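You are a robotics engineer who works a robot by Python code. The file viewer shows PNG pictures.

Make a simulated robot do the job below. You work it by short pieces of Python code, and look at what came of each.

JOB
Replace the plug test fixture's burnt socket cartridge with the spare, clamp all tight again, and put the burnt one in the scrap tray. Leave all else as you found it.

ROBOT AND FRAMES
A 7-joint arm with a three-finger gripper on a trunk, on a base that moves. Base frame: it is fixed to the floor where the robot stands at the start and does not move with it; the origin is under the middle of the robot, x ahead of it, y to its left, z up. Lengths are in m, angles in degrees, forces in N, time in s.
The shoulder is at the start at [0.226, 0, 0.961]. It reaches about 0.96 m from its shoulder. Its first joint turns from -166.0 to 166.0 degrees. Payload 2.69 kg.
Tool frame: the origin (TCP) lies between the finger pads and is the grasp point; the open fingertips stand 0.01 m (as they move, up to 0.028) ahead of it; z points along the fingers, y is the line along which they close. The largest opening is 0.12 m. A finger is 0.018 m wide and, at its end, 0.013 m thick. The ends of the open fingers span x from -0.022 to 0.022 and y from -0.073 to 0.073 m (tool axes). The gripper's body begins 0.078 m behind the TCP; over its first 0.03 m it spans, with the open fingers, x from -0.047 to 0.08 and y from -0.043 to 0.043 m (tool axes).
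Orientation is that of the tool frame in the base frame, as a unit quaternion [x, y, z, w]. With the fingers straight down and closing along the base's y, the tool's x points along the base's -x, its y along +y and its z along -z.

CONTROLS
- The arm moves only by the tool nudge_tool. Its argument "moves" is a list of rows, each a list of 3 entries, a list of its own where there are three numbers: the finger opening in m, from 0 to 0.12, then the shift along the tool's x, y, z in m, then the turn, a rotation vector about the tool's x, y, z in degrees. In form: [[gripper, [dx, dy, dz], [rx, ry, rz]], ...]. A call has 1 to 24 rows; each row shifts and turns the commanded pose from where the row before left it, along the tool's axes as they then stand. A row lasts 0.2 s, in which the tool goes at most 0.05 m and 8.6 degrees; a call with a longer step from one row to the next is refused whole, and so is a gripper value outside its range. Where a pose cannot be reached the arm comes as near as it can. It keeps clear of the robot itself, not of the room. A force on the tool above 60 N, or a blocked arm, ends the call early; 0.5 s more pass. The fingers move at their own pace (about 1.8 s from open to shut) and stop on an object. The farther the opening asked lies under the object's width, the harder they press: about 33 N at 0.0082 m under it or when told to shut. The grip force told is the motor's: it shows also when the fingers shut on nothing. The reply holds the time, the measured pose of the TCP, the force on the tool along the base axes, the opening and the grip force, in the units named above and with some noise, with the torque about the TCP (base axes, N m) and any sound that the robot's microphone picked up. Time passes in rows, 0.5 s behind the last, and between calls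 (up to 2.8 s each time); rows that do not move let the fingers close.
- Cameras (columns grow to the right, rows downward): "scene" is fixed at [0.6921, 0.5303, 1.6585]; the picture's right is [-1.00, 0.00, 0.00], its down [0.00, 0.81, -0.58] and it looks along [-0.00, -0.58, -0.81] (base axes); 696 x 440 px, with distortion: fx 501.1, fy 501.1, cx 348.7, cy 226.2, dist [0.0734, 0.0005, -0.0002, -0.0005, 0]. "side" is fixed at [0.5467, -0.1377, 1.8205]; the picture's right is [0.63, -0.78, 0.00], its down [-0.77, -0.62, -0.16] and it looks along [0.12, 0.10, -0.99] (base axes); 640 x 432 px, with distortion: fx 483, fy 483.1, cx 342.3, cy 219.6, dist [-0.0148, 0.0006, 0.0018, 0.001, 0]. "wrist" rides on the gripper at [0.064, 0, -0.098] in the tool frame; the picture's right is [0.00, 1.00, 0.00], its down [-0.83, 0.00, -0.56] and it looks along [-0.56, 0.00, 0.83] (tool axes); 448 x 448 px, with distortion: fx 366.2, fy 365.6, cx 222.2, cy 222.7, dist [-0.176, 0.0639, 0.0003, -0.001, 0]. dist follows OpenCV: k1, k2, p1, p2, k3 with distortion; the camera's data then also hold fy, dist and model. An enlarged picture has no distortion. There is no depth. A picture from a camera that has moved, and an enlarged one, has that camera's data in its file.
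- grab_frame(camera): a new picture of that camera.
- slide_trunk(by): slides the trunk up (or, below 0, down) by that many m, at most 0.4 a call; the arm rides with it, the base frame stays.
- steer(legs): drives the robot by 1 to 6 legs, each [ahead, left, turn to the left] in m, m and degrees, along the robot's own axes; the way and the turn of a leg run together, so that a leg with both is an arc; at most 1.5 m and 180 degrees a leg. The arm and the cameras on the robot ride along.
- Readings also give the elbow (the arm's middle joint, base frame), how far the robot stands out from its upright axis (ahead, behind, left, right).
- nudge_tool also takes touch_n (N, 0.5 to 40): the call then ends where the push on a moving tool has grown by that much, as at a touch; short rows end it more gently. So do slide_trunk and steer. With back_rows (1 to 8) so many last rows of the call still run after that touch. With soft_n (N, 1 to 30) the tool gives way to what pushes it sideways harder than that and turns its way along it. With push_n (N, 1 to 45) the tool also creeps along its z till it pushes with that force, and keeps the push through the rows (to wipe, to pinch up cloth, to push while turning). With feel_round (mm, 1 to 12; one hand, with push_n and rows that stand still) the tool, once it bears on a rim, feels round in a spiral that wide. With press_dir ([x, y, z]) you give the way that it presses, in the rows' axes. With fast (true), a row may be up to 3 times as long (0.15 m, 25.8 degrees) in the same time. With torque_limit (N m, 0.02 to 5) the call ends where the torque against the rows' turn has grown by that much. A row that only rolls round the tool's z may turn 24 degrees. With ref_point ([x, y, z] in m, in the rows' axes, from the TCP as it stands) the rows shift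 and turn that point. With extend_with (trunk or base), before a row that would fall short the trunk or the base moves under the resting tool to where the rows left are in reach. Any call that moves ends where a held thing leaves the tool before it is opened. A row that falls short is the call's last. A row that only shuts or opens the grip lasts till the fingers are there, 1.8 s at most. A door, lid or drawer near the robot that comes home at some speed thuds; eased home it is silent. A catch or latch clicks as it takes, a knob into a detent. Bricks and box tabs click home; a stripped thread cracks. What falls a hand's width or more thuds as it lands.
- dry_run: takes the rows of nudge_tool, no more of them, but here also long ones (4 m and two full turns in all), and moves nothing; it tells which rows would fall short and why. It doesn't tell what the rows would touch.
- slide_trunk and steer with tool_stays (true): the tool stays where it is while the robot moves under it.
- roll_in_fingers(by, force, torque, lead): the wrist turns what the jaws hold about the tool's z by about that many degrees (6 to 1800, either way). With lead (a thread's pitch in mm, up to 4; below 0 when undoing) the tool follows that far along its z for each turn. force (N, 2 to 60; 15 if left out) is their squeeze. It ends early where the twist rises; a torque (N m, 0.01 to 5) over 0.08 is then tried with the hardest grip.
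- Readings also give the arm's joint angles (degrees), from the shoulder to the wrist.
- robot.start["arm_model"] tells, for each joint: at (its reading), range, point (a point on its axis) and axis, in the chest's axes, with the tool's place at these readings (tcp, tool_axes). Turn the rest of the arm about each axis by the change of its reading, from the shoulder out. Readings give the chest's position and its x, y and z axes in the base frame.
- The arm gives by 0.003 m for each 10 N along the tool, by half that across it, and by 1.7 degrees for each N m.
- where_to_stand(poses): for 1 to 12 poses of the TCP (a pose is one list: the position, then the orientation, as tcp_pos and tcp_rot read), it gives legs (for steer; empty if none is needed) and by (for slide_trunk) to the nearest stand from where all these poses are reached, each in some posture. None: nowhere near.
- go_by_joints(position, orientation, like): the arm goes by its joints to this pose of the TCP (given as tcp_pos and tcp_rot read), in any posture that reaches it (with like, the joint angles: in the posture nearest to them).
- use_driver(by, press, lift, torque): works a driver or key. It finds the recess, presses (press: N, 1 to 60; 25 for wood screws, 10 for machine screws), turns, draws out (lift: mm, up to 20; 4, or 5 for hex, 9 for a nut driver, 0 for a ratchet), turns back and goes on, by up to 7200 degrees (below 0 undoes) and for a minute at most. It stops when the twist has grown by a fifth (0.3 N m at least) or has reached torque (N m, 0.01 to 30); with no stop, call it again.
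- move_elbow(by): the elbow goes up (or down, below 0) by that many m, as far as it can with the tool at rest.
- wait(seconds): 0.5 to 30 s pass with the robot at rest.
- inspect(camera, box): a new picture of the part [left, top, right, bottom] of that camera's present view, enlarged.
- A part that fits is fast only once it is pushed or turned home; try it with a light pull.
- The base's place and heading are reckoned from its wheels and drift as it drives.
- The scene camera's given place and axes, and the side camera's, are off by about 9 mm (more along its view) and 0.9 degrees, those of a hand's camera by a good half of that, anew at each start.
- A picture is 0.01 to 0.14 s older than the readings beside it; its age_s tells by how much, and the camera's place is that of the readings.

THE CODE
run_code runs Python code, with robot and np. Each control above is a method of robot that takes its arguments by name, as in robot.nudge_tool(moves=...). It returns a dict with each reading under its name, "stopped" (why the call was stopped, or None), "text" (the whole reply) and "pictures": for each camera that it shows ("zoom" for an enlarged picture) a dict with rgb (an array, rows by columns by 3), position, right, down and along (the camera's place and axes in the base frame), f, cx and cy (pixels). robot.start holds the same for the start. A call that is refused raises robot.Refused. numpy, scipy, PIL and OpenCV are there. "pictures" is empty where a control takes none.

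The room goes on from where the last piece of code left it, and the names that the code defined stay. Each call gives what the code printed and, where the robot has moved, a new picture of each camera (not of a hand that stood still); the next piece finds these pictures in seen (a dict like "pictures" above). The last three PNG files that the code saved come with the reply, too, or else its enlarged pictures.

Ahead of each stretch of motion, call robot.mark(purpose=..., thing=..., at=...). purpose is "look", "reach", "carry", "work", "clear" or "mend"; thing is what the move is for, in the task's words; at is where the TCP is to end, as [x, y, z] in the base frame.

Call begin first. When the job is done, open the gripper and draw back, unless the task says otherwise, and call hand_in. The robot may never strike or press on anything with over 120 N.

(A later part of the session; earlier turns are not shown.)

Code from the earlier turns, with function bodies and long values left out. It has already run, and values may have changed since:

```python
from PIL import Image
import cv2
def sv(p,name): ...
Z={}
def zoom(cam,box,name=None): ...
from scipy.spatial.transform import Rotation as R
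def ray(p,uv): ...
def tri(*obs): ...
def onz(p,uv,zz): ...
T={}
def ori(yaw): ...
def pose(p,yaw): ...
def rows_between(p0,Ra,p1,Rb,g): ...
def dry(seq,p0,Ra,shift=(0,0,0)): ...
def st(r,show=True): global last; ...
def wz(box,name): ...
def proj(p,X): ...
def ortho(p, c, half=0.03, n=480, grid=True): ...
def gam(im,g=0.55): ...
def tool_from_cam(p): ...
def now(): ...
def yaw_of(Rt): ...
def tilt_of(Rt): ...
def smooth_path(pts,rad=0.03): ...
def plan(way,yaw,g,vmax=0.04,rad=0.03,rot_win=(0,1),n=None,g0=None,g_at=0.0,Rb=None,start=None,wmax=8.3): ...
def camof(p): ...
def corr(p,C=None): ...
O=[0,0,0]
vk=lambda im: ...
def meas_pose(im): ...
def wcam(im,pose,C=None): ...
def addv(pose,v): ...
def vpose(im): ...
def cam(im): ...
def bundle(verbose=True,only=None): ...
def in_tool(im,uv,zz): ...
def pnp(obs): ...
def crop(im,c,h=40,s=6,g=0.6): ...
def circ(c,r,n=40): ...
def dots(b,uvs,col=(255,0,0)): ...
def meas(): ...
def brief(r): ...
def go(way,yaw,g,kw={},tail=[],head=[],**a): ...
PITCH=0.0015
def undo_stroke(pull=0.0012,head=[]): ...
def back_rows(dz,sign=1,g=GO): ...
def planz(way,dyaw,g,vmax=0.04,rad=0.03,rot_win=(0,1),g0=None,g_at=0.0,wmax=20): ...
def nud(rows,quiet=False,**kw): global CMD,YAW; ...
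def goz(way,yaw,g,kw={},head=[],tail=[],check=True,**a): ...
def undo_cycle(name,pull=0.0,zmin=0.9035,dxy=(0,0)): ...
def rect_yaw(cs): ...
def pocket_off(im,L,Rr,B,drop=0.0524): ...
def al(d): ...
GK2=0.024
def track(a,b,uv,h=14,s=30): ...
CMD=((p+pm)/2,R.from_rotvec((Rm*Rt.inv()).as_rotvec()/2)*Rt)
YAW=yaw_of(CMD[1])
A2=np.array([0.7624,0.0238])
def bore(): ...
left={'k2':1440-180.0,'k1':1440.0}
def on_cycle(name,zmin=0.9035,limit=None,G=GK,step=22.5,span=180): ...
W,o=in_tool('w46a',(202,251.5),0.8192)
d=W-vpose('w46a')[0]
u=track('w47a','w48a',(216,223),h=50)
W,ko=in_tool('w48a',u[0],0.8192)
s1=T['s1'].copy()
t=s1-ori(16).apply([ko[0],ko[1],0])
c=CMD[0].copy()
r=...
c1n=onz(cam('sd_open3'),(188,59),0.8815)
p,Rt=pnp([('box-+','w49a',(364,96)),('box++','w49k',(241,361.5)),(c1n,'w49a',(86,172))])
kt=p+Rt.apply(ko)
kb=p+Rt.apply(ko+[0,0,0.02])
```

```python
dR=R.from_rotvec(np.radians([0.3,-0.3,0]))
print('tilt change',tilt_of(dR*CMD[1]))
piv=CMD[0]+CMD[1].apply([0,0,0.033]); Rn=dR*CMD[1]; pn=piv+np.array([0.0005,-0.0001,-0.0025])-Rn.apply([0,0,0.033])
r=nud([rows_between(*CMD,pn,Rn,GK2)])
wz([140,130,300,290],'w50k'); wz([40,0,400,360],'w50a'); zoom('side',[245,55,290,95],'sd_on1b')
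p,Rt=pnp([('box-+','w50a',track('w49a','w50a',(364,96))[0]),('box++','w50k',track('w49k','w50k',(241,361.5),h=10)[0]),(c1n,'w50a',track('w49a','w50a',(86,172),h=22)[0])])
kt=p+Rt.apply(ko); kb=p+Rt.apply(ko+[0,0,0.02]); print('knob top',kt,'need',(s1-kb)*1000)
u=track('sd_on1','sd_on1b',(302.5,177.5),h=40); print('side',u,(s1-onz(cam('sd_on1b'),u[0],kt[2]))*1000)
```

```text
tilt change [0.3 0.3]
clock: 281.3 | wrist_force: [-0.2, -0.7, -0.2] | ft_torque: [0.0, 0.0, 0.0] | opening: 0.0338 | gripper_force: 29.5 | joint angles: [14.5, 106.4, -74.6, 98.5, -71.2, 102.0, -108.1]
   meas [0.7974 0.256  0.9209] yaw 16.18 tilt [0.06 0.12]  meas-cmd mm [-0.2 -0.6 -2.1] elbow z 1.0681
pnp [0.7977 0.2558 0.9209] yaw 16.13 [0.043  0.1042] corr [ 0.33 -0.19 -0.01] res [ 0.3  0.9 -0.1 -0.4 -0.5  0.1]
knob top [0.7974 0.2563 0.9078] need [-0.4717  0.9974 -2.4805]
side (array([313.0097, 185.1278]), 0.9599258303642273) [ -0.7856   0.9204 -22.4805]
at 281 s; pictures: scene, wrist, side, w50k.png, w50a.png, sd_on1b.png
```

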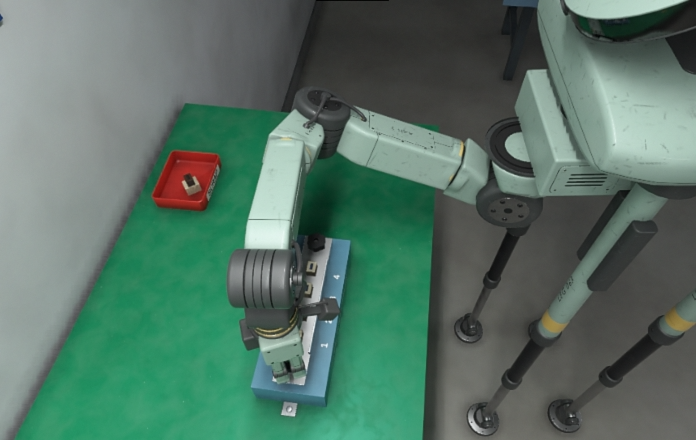

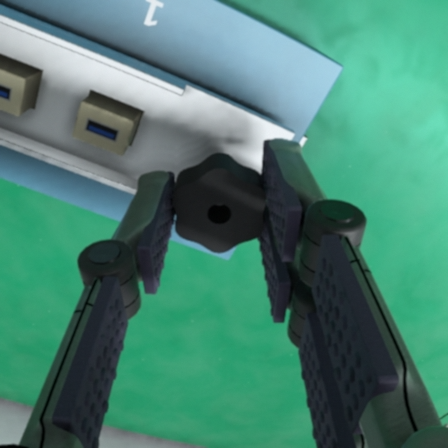

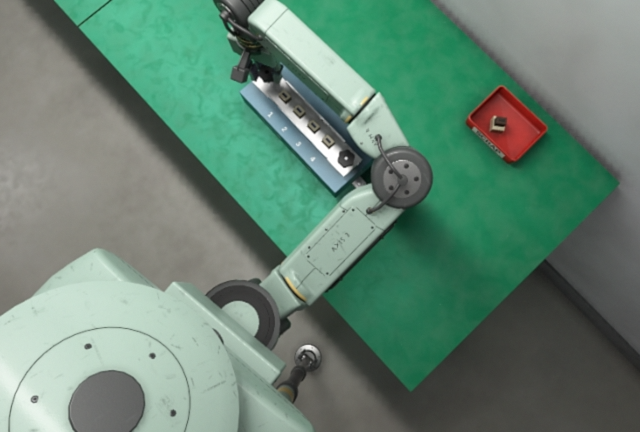

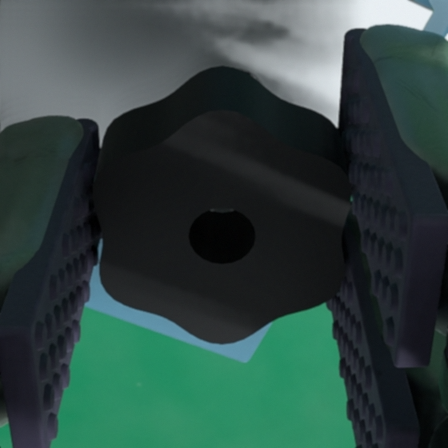

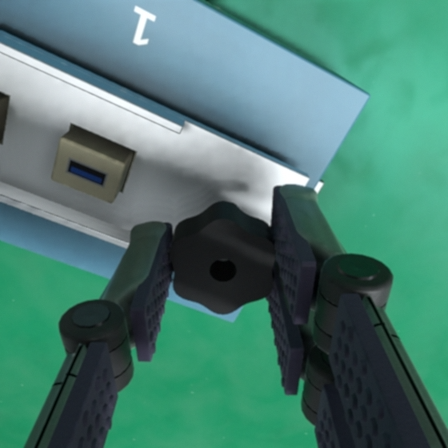

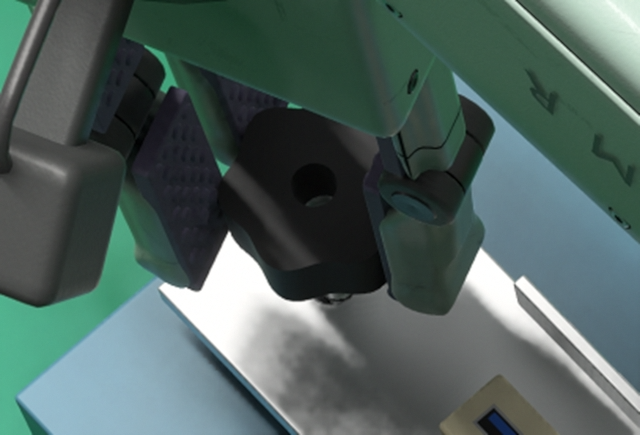

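```python
r=nud([[GK2,CMD[1].inv().apply([-0.0005,0.0008,0]),O]])
CM0=CMD
r=st(robot.nudge_tool(moves=[[GK2,O,O]]*10,push_n=5,feel_round=3),False); brief(r)
wz([140,130,300,290],'w51k'); wz([40,0,400,360],'w51a'); zoom('side',[245,55,290,95],'sd_on1c')
```

```text
clock: 281.7 | wrist_force: [0.6, -0.3, 0.7] | ft_torque: [0.0, -0.02, 0.02] | opening: 0.0338 | gripper_force: 29.3 | joint angles: [14.3, 106.5, -74.6, 98.5, -71.1, 102.0, -107.9]
   meas [0.7963 0.2567 0.9205] yaw 16.21 tilt [0.08 0.1 ]  meas-cmd mm [-0.8 -0.7 -2.5] elbow z 1.071
clock: 287.2 | wrist_force: [0.4, 1.7, 0.1] | mean force: [0.06, -0.56, 3.04] | ft_torque: [0.03, 0.0, -0.03] | opening: 0.0338 | gripper_force: 29.2 | joint angles: [14.9, 105.4, -75.4, 100.1, -72.3, 100.5, -107.1] | the tool went since the first touch: [-0.0001, -0.0002, -0.0002] | stopped in row 10: it sank and bears again, or is held from two sides; the commanded pose is now the measured one
   meas [0.7963 0.2568 0.9078] yaw 15.70 tilt [0.3  0.63]  meas-cmd mm [ -0.8  -0.6 -15.2] elbow z 1.0649
at 287 s; pictures: scene, wrist, side, w51k.png, w51a.png, sd_on1c.png
```

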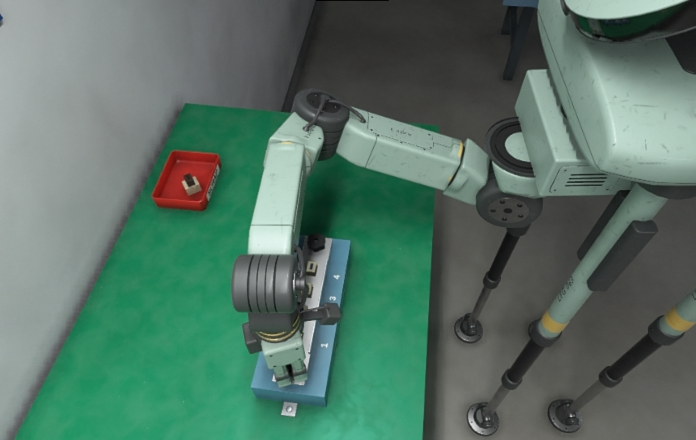

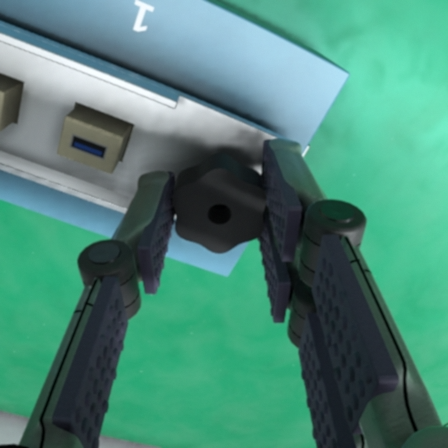

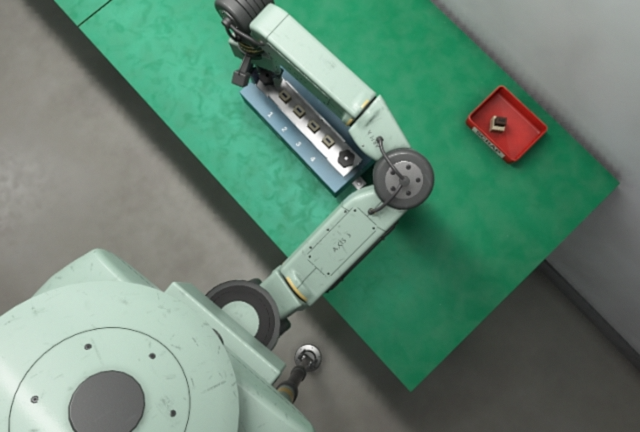

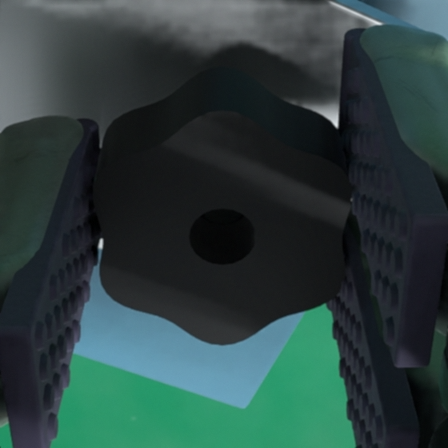

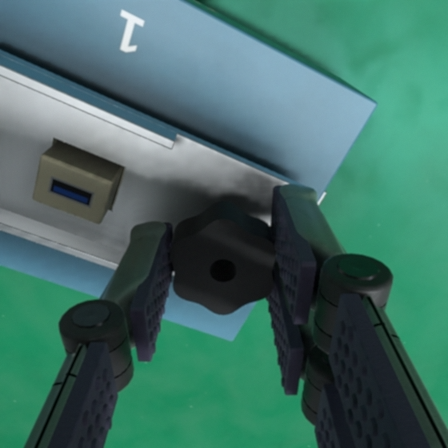

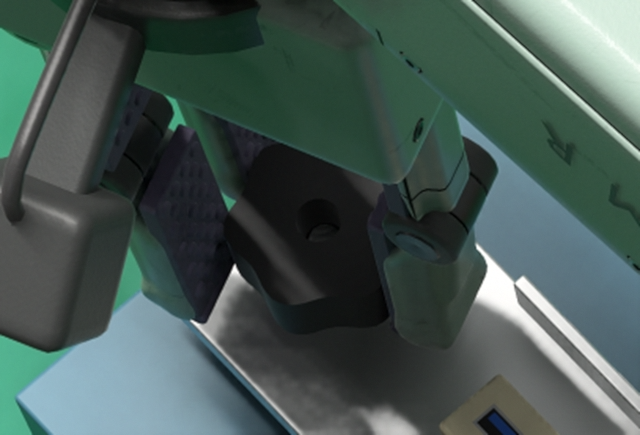

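```python
p,Rt=pnp([('box-+','w51a',(377.5,103)),('box++','w51k',(244.5,409.5)),(c1n,'w51a',(71,193))])
pm,Rm=meas(); CMD=((p+pm)/2,R.from_rotvec((Rm*Rt.inv()).as_rotvec()/2)*Rt); YAW=yaw_of(CMD[1])
A1=np.array([0.7969,0.2573])
robot.mark(purpose='work',thing='clamp knob at socket 1 (screw on)',at=[A1[0],A1[1],0.903])
ims=[bore()]
z0=CMD[0][2]
rows=[rows_between(*CMD,[A1[0],A1[1],z0-0.002],ori(16),GK2)]+[[GK2,[0,0,PITCH/18],[0,0,119/6]]]*6
r=nud(rows,torque_limit=0.3); left['k1']=1440-119
ims.append(bore())
t=robot.dry_run(moves=back_rows(0,-1))['text']; print(t)
if 'every row' in t and not r['stopped']:
    for i in range(2):
        r=on_cycle('k1'); ims.append(bore())
        if r['stopped'] or np.linalg.norm(r['wrist_force'])>12 or abs(r['ft_torque'][2])>0.15: break
Image.fromarray(np.hstack(ims)).save('o.png')
```

```text
pnp [0.7963 0.2563 0.9073] yaw 15.69 [0.2424 0.575 ] corr [-0.02 -0.49 -0.51] res [-0.5  0.5  0.1 -0.7 -0.3  0. ]
clock: 289.1 | wrist_force: [-2.0, 3.6, 4.5] | ft_torque: [0.1, 0.04, 0.06] | opening: 0.0338 | gripper_force: 29.9 | joint angles: [15.9, 112.5, -81.4, 99.6, -66.4, 94.1, 9.0]
   meas [0.7972 0.2591 0.9072] yaw -102.89 tilt [ 0.13 -0.03]  meas-cmd mm [0.3 1.8 2.1] elbow z 1.1022
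every row is in reach
clock: 294.6 | wrist_force: [-2.3, -0.9, -0.2] | ft_torque: [-0.02, 0.0, 0.09] | opening: 0.0338 | gripper_force: 19.3 | joint angles: [15.8, 111.6, -80.7, 99.6, -67.0, 95.1, 9.5]
   meas [0.7967 0.2588 0.9069] yaw -103.22 tilt [-0.07 -0.13]  meas-cmd mm [-0.2  1.5 -0.8] elbow z 1.1009
   left 1141.0
clock: 300.2 | wrist_force: [-2.3, 0.3, 2.2] | ft_torque: [-0.04, 0.01, 0.06] | opening: 0.0338 | gripper_force: 19.6 | joint angles: [15.9, 111.7, -80.9, 99.6, -67.0, 94.7, 9.2]
   meas [0.7968 0.2575 0.9063] yaw -102.99 tilt [-0.03 -0.03]  meas-cmd mm [-0.1  0.2 -0.7] elbow z 1.0965
   left 961.0
at 300 s; pictures: scene, wrist, side, o.png
```

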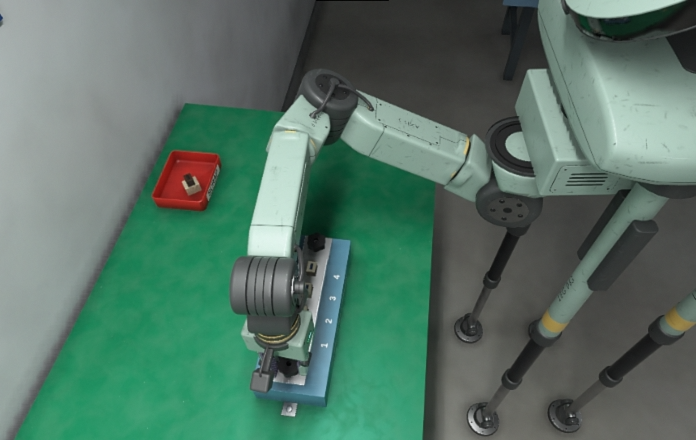

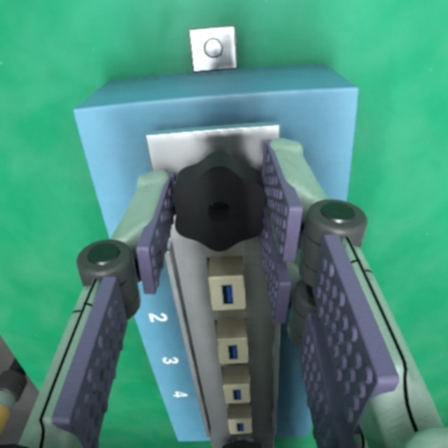

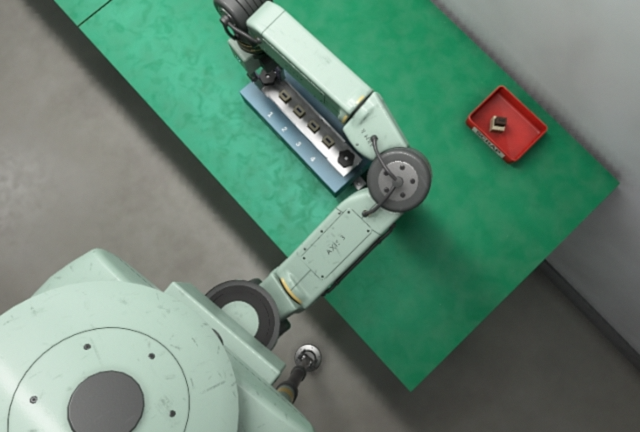

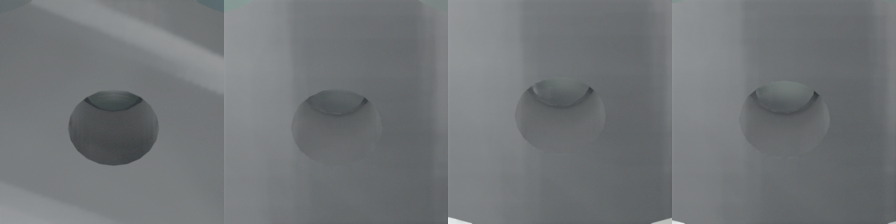

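```python
ims=[]
for i in range(5):
    r=on_cycle('k1',limit=None if i<4 else 0.25); ims.append(bore())
    if r['stopped'] or np.linalg.norm(r['wrist_force'])>12 or abs(r['ft_torque'][2])>0.17: break
else:
    r=on_cycle('k1',limit=0.3,G=0.0,step=7.5); ims.append(bore())
wz([140,130,300,290],'w52k')
Image.fromarray(np.hstack(ims)).save('o.png')
```

```text
clock: 305.3 | wrist_force: [-2.3, 2.5, 0.2] | ft_torque: [0.15, 0.02, 0.04] | opening: 0.0338 | gripper_force: 18.6 | joint angles: [15.7, 111.0, -80.4, 99.5, -67.5, 95.4, 9.8]
   meas [0.7971 0.2586 0.9065] yaw -103.35 tilt [-0.06 -0.05]  meas-cmd mm [0.2 1.3 0.2] elbow z 1.093
   left 781.0
clock: 310.3 | wrist_force: [-1.9, 3.1, -0.3] | ft_torque: [0.14, -0.02, 0.02] | opening: 0.0338 | gripper_force: 22.0 | joint angles: [16.0, 112.6, -81.8, 99.6, -66.2, 93.7, 8.6]
   meas [0.7962 0.2583 0.9054] yaw -102.76 tilt [-0.13  0.02]  meas-cmd mm [-0.7  1.  -0.1] elbow z 1.1014
   left 601.0
clock: 315.6 | wrist_force: [1.6, 3.6, 0.1] | ft_torque: [0.18, 0.03, 0.02] | opening: 0.0338 | gripper_force: 19.4 | joint angles: [15.8, 111.3, -81.0, 99.8, -67.3, 94.6, 9.5]
   meas [0.797  0.2583 0.9039] yaw -103.06 tilt [-0.16  0.1 ]  meas-cmd mm [ 0.1  1.  -0.8] elbow z 1.0954
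   left 421.0
clock: 320.8 | wrist_force: [-3.8, 0.1, 0.0] | ft_torque: [-0.02, -0.09, 0.08] | opening: 0.0338 | gripper_force: 19.7 | joint angles: [15.8, 111.4, -81.3, 99.7, -67.0, 94.5, 9.2]
   meas [0.7968 0.2587 0.9042] yaw -102.88 tilt [-0.31 -0.12]  meas-cmd mm [-0.1  1.4  0.2] elbow z 1.0983
   left 241.0
clock: 326.4 | wrist_force: [-2.6, 3.0, -1.0] | ft_torque: [-0.03, -0.04, 0.04] | opening: 0.0337 | gripper_force: 19.5 | joint angles: [15.8, 110.5, -80.3, 100.0, -68.0, 95.3, 9.9]
   meas [0.796  0.2581 0.9034] yaw -103.07 tilt [-0.1  -0.01]  meas-cmd mm [-0.9  0.8  0.2] elbow z 1.0896
   left 61.0
clock: 332.8 | wrist_force: [-0.8, -1.4, 0.5] | ft_torque: [0.01, 0.14, -0.23] | opening: 0.0337 | gripper_force: 33.0 | joint angles: [15.7, 109.4, -79.6, 99.9, -68.7, 96.3, -91.9] | stopped in row 11: the torque grew by the amount asked; the commanded pose is now the measured one
   meas [0.7963 0.2571 0.9024] yaw -1.05 tilt [-0.2   0.09]  meas-cmd mm [-0.6 -0.2 -0.8] elbow z 1.0847
   left -17.0
at 333 s; pictures: scene, wrist, side, w52k.png, o.png
```

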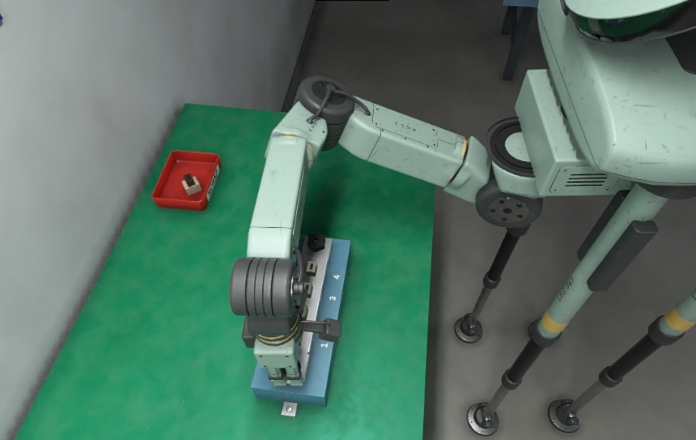

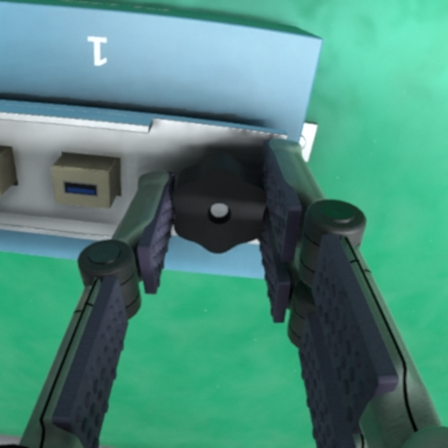

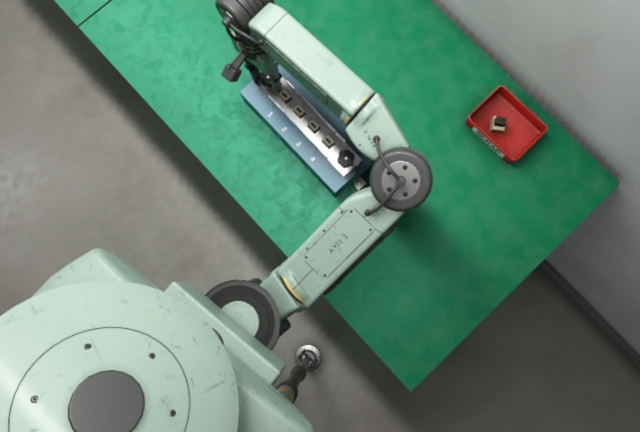

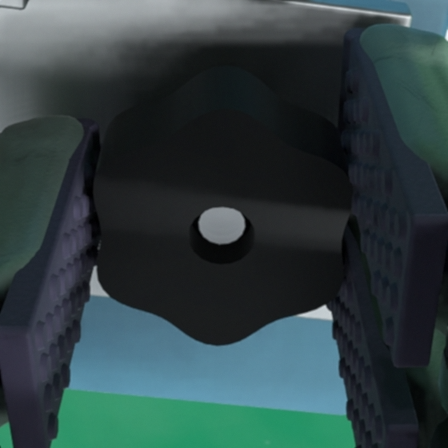

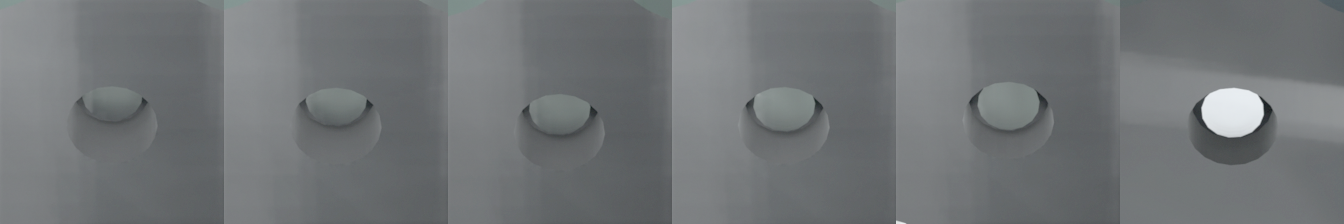

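```python
robot.mark(purpose='work',thing='clamp knob at socket 1 (tighten)',at=[A1[0],A1[1],0.903])
r=nud([[0.0,O,[0,0,1.5]]]*12,torque_limit=0.95)
wz([140,130,300,290],'w53k')
Image.fromarray(gam(np.hstack([Z['w52k']['rgb'],Z['w53k']['rgb']]))).save('o.png')
```

```text
clock: 335.5 | wrist_force: [-2.8, 3.0, 0.7] | ft_torque: [0.05, 0.08, 0.44] | opening: 0.0339 | gripper_force: 33.3 | joint angles: [16.0, 111.1, -81.0, 99.8, -67.1, 94.6, -76.3]
   meas [0.7952 0.257  0.9021] yaw -17.45 tilt [-0.48  0.16]  meas-cmd mm [-1.7 -0.3 -1. ] elbow z 1.0937
at 336 s; pictures: scene, wrist, side, w53k.png, o.png
```

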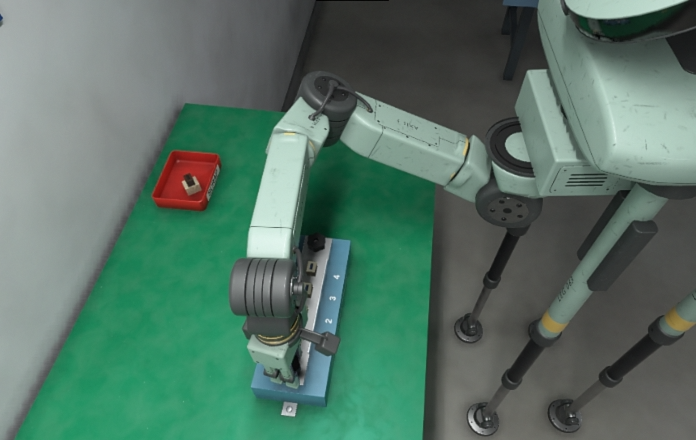

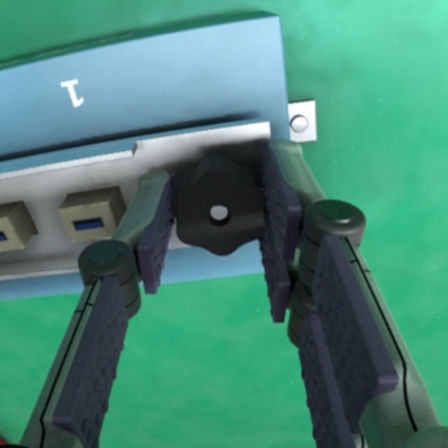

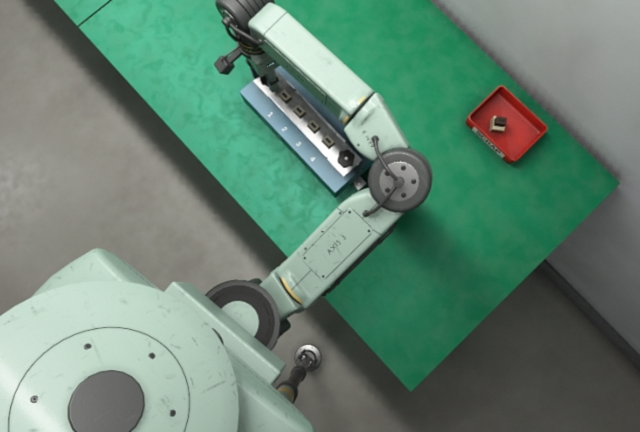

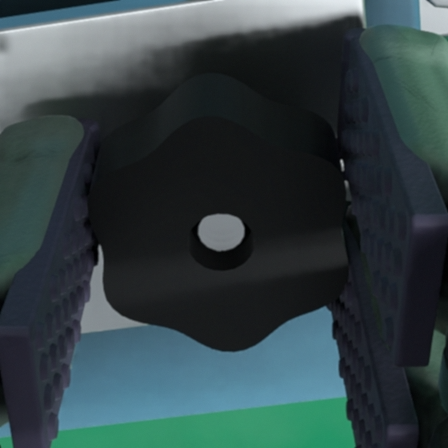

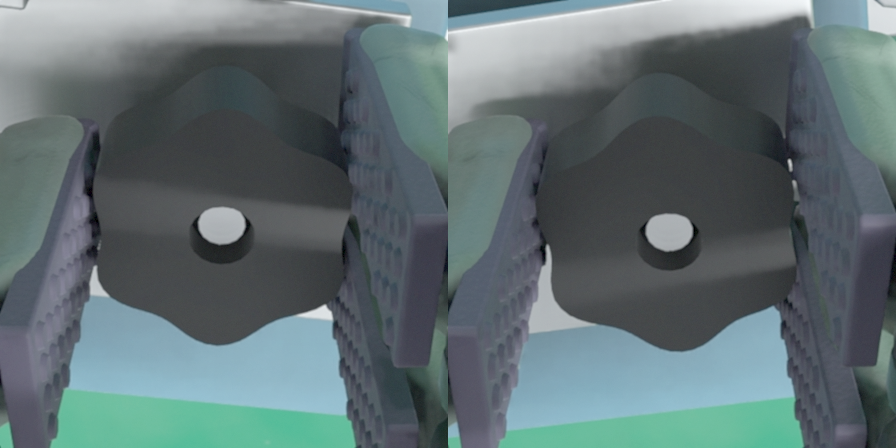

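```python
def lobe_angle(im,c,zz=0.8877):
    W=onz(cam(im),c,zz); g=cv2.GaussianBlur(cv2.cvtColor(gam(Z[im]['rgb']),cv2.COLOR_RGB2GRAY).astype(np.float32),(0,0),1)
    Rt=vpose(im)[1]; a0=np.arctan2(*(-Rt.apply([1,0,0]))[[1,0]])
    an=a0+np.radians(np.linspace(-60,60,121)); rr=np.linspace(0.0135,0.0195,121); out=[]
    for a in an:
        uv=proj(cam(im),W+np.stack([rr*np.cos(a),rr*np.sin(a),0*rr],1)).astype(np.float32)
        v=cv2.remap(g,uv[None,:,0],uv[None,:,1],cv2.INTER_LINEAR)[0]; out.append(rr[np.argmax(np.gradient(v))])
    A=np.stack([np.ones_like(an),np.cos(6*an),np.sin(6*an),np.sin(an-a0)],1); k=np.linalg.lstsq(A,np.array(out),rcond=None)[0]
    return round(np.degrees(np.arctan2(k[2],k[1]))/6%60,1)
print('orig',lobe_angle('w3a',(204,234)),'seat',lobe_angle('w52k',(221.5,235.5)),'then',lobe_angle('w53k',(221,241.5)))
r=nud([[0.0,O,[0,0,2]]]*8,torque_limit=0.6)
wz([140,130,300,290],'w54k'); u=track('w53k','w54k',(221,241.5),h=36)[0]; print(u,lobe_angle('w54k',u))
```

```text
orig 21.4 seat 56.9 then 47.8
clock: 337.4 | wrist_force: [-2.5, 2.0, -0.8] | ft_torque: [0.02, 0.09, 0.67] | opening: 0.0337 | gripper_force: 32.7 | joint angles: [15.9, 110.2, -80.2, 99.9, -67.9, 95.3, -60.2]
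   meas [0.7953 0.2589 0.9015] yaw -33.02 tilt [-0.48  0.36]  meas-cmd mm [-1.6  1.6 -1.6] elbow z 1.0884
[218.0519 244.0407] 40.9
at 337 s; pictures: scene, wrist, side, w54k.png
```

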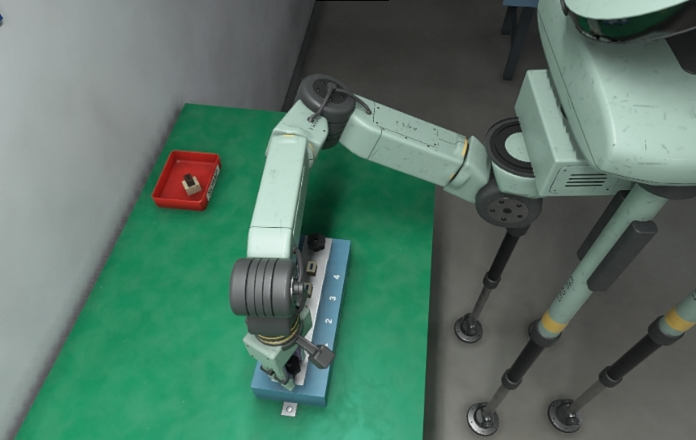

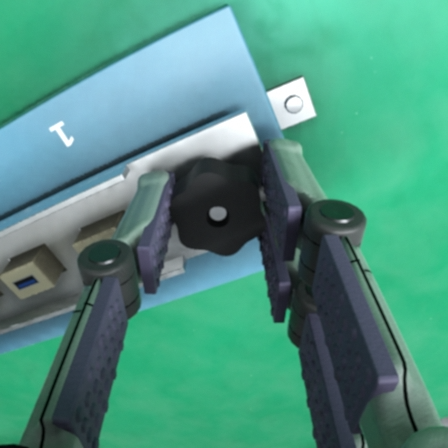

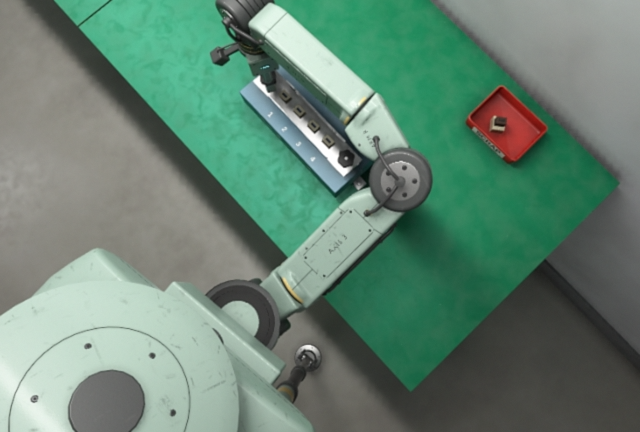

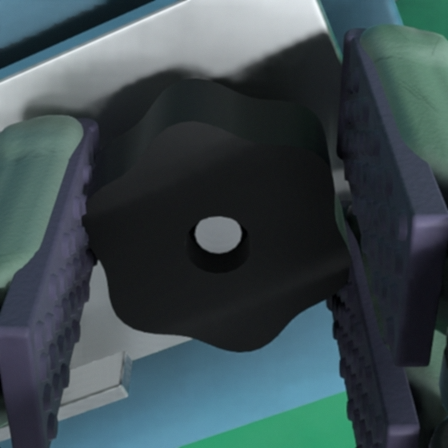

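```python
c=CMD[0].copy()
robot.mark(purpose='clear',thing='clamp knob at socket 1',at=[c[0],c[1],0.94])
r=nud([[0.046,O,O]])
wz([140,130,300,290],'w55k'); u=track('w54k','w55k',(218,244),h=36)[0]; print(u,lobe_angle('w55k',u))
robot.mark(purpose='reach',thing='clamp knob at socket 4',at=[A2[0],A2[1],0.903])
r=goz([[c[0],c[1],0.95],[A2[0],A2[1],0.95],[A2[0],A2[1],0.926]],-98,0.046,rad=[0.025,0.02],wmax=8.4,rot_win=(0.1,0.95))
wz([140,80,300,240],'w56a'); print(proj(cam('w56a'),T['k2']))
```

```text
clock: 337.9 | wrist_force: [2.2, 1.3, -0.4] | mean force: [-0.37, 0.95, -0.85] | ft_torque: [-0.01, 0.02, 0.0] | opening: 0.0462 | gripper_force: 0.0 | joint angles: [15.7, 110.5, -80.4, 99.4, -67.7, 95.6, -59.1]
   meas [0.7977 0.256  0.9033] yaw -34.44 tilt [-0.44 -0.12]  meas-cmd mm [ 0.8 -1.3  0.2] elbow z 1.0914
[217.477  224.7141] 41.2
rows 12
clock: 340.8 | wrist_force: [0.2, 1.0, 0.1] | ft_torque: [-0.02, 0.0, 0.02] | opening: 0.0462 | gripper_force: 0.0 | joint angles: [57.6, 110.9, -67.3, 122.0, -59.9, 96.7, -12.1]
   meas [0.764  0.0236 0.9255] yaw -97.65 tilt [-0.3   0.16]  meas-cmd mm [ 1.6 -0.2 -0.5] elbow z 1.101
[212.6153 292.7153]
at 341 s; pictures: scene, wrist, side, w55k.png, w56a.png
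```

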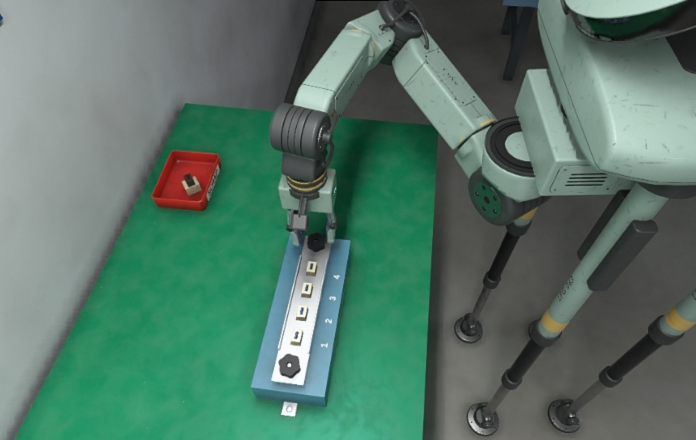

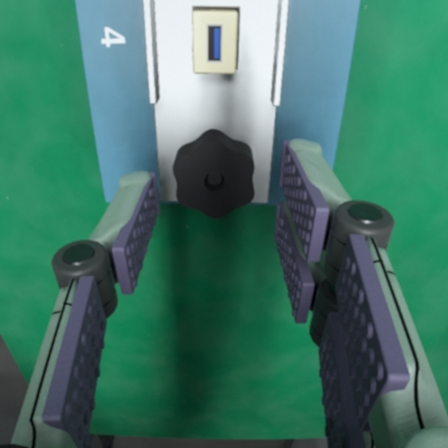

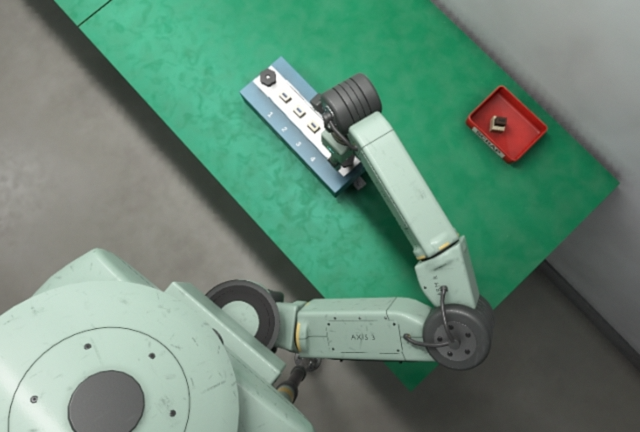

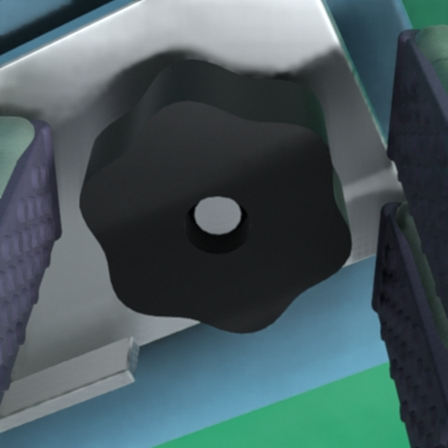

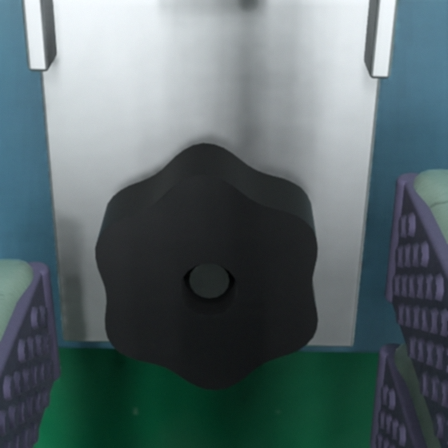

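```python
W,o=in_tool('w56a',(209,288),0.8878); print(W,o)
t=CMD[0]+np.array([-0.0012,0.0,0]); t[2]=0.9032
r=goz([t],YAW,0.043,vmax=0.012,tail=[[0.0,O,O],[0.0,O,O]])
wz([140,130,300,290],'w57k'); u=track('w15a','w57k',(221.5,238),h=36)[0]; print(u,lobe_angle('w57k',u))
robot.mark(purpose='work',thing='clamp knob at socket 4 (tighten)',at=[A2[0],A2[1],0.903])
r=nud([[0.0,O,[0,0,2.5]]]*20,torque_limit=0.72)
wz([140,130,300,290],'w58k'); u=track('w57k','w58k',u,h=36)[0]; print(u,lobe_angle('w58k',u))
```

```text
[0.7623 0.0241 0.8878] [ 0.0002 -0.0016  0.0378]
rows 4
clock: 342.4 | wrist_force: [-2.8, 0.1, 0.5] | mean force: [-1.96, 0.92, -0.35] | ft_torque: [0.02, 0.04, 0.03] | opening: 0.0338 | gripper_force: 32.7 | joint angles: [57.5, 109.6, -69.6, 124.1, -62.0, 94.8, -11.4]
   meas [0.7624 0.0258 0.9041] yaw -97.49 tilt [-0.38  0.09]  meas-cmd mm [1.2 2.  0.9] elbow z 1.0928
[221.1207 232.5697] 24.7
clock: 348.6 | wrist_force: [0.8, 5.2, 2.0] | ft_torque: [0.27, 0.06, 0.8] | opening: 0.0337 | gripper_force: 33.4 | joint angles: [58.6, 111.7, -70.6, 124.3, -61.0, 92.4, 35.7]
   meas [0.7627 0.0249 0.903 ] yaw -145.76 tilt [-0.25  0.37]  meas-cmd mm [ 1.5  1.1 -0.2] elbow z 1.1032
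[217.5455 236.3904] 49.0
at 349 s; pictures: scene, wrist, side, w57k.png, w58k.png
```

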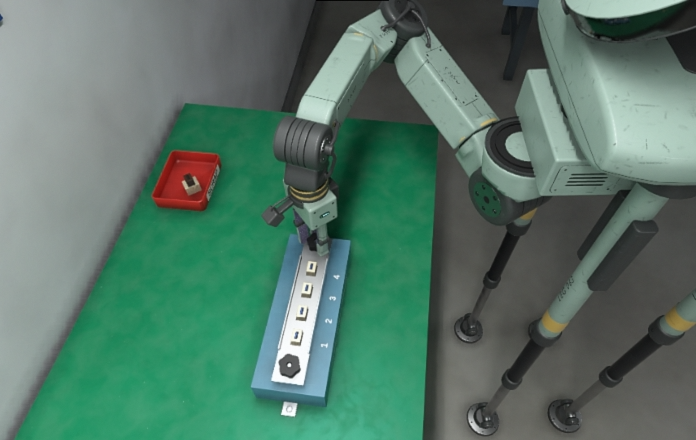

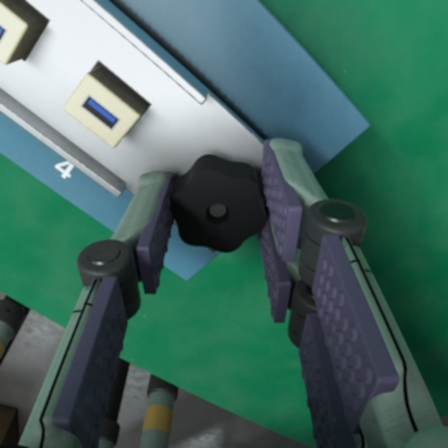

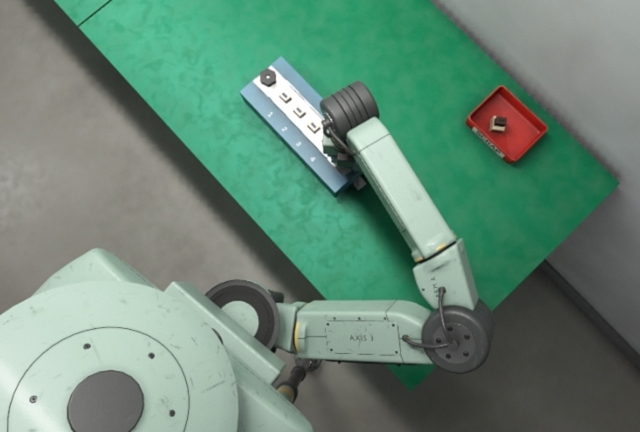

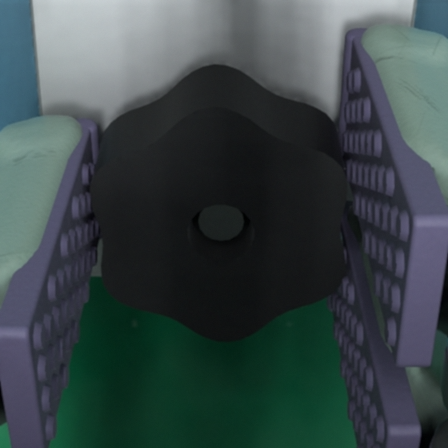

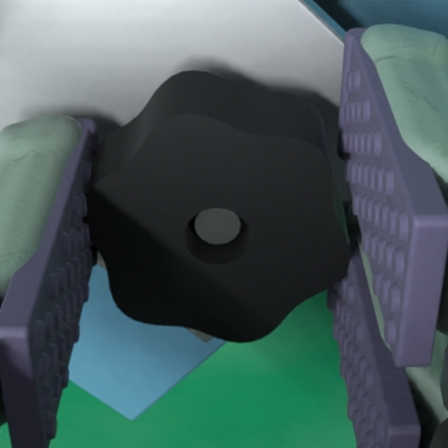

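```python
c=CMD[0].copy()
robot.mark(purpose='clear',thing='plug test fixture',at=[0.74,-0.13,1.03])
r=nud([[0.046,O,O]],quiet=True)
wz([140,130,300,290],'w59k'); u=track('w58k','w59k',u,h=36)[0]; print(u,lobe_angle('w59k',u))
r=goz([[c[0],c[1],0.99],[0.74,-0.13,1.03]],YAW,0.10,rad=0.04,g0=0.046,g_at=0.15)
zoom('scene',[230,220,380,425],'fin_sc'); zoom('side',[230,50,390,205],'fin_sd'); zoom('scene',[140,140,240,220],'fin_tr')
```

```text
[216.0659 236.3106] 48.8
rows 9
clock: 351.9 | wrist_force: [-0.9, -0.4, -0.3] | ft_torque: [-0.03, 0.01, 0.0] | opening: 0.0996 | gripper_force: 0.0 | joint angles: [79.5, 112.5, -54.6, 112.3, -53.2, 110.4, 14.1]
   meas [ 0.7445 -0.1317  1.0288] yaw -147.28 tilt [-0.15  0.29]  meas-cmd mm [ 4.5 -1.7 -1.2] elbow z 1.1187
at 352 s; pictures: scene, wrist, side, fin_sc.png, fin_sd.png, fin_tr.png
```

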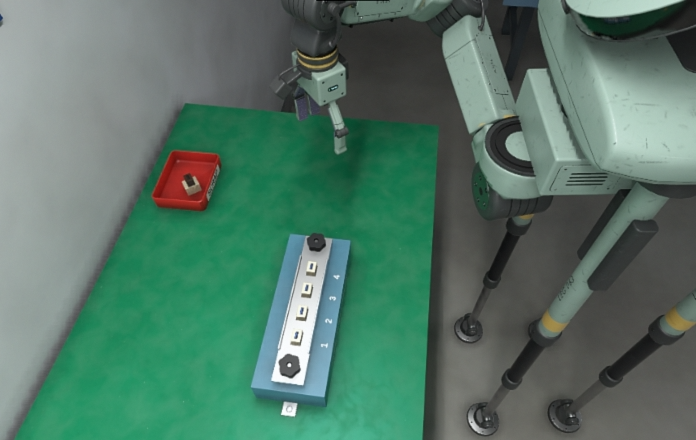

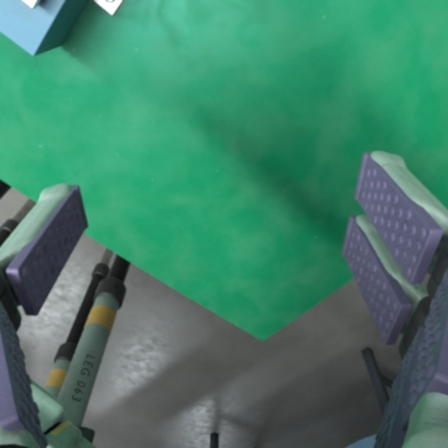

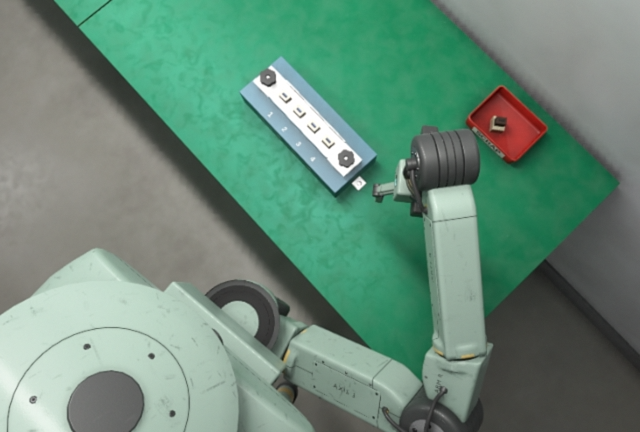

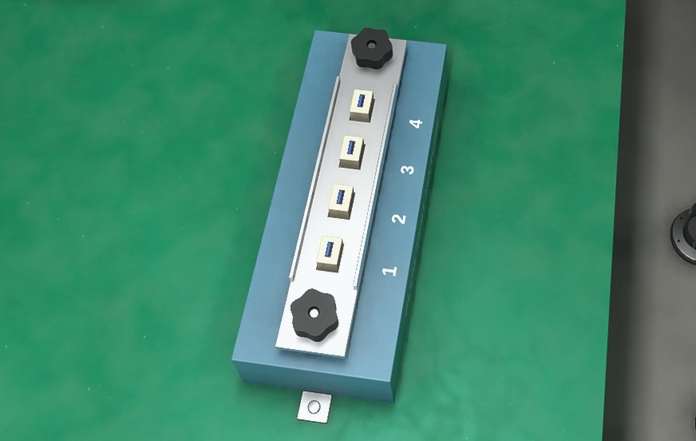

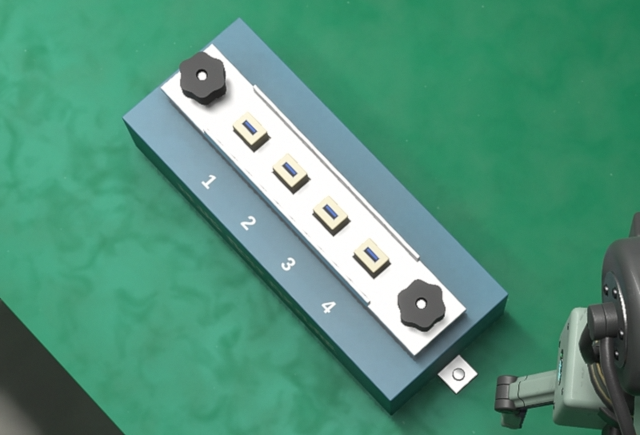

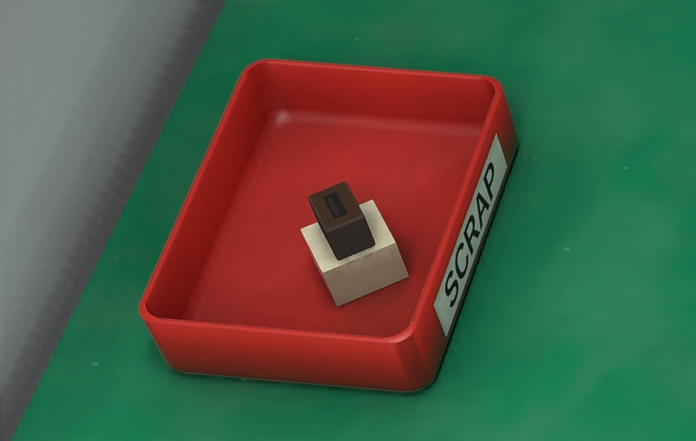

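Request:
hand_in()

```text
Handed in.
```

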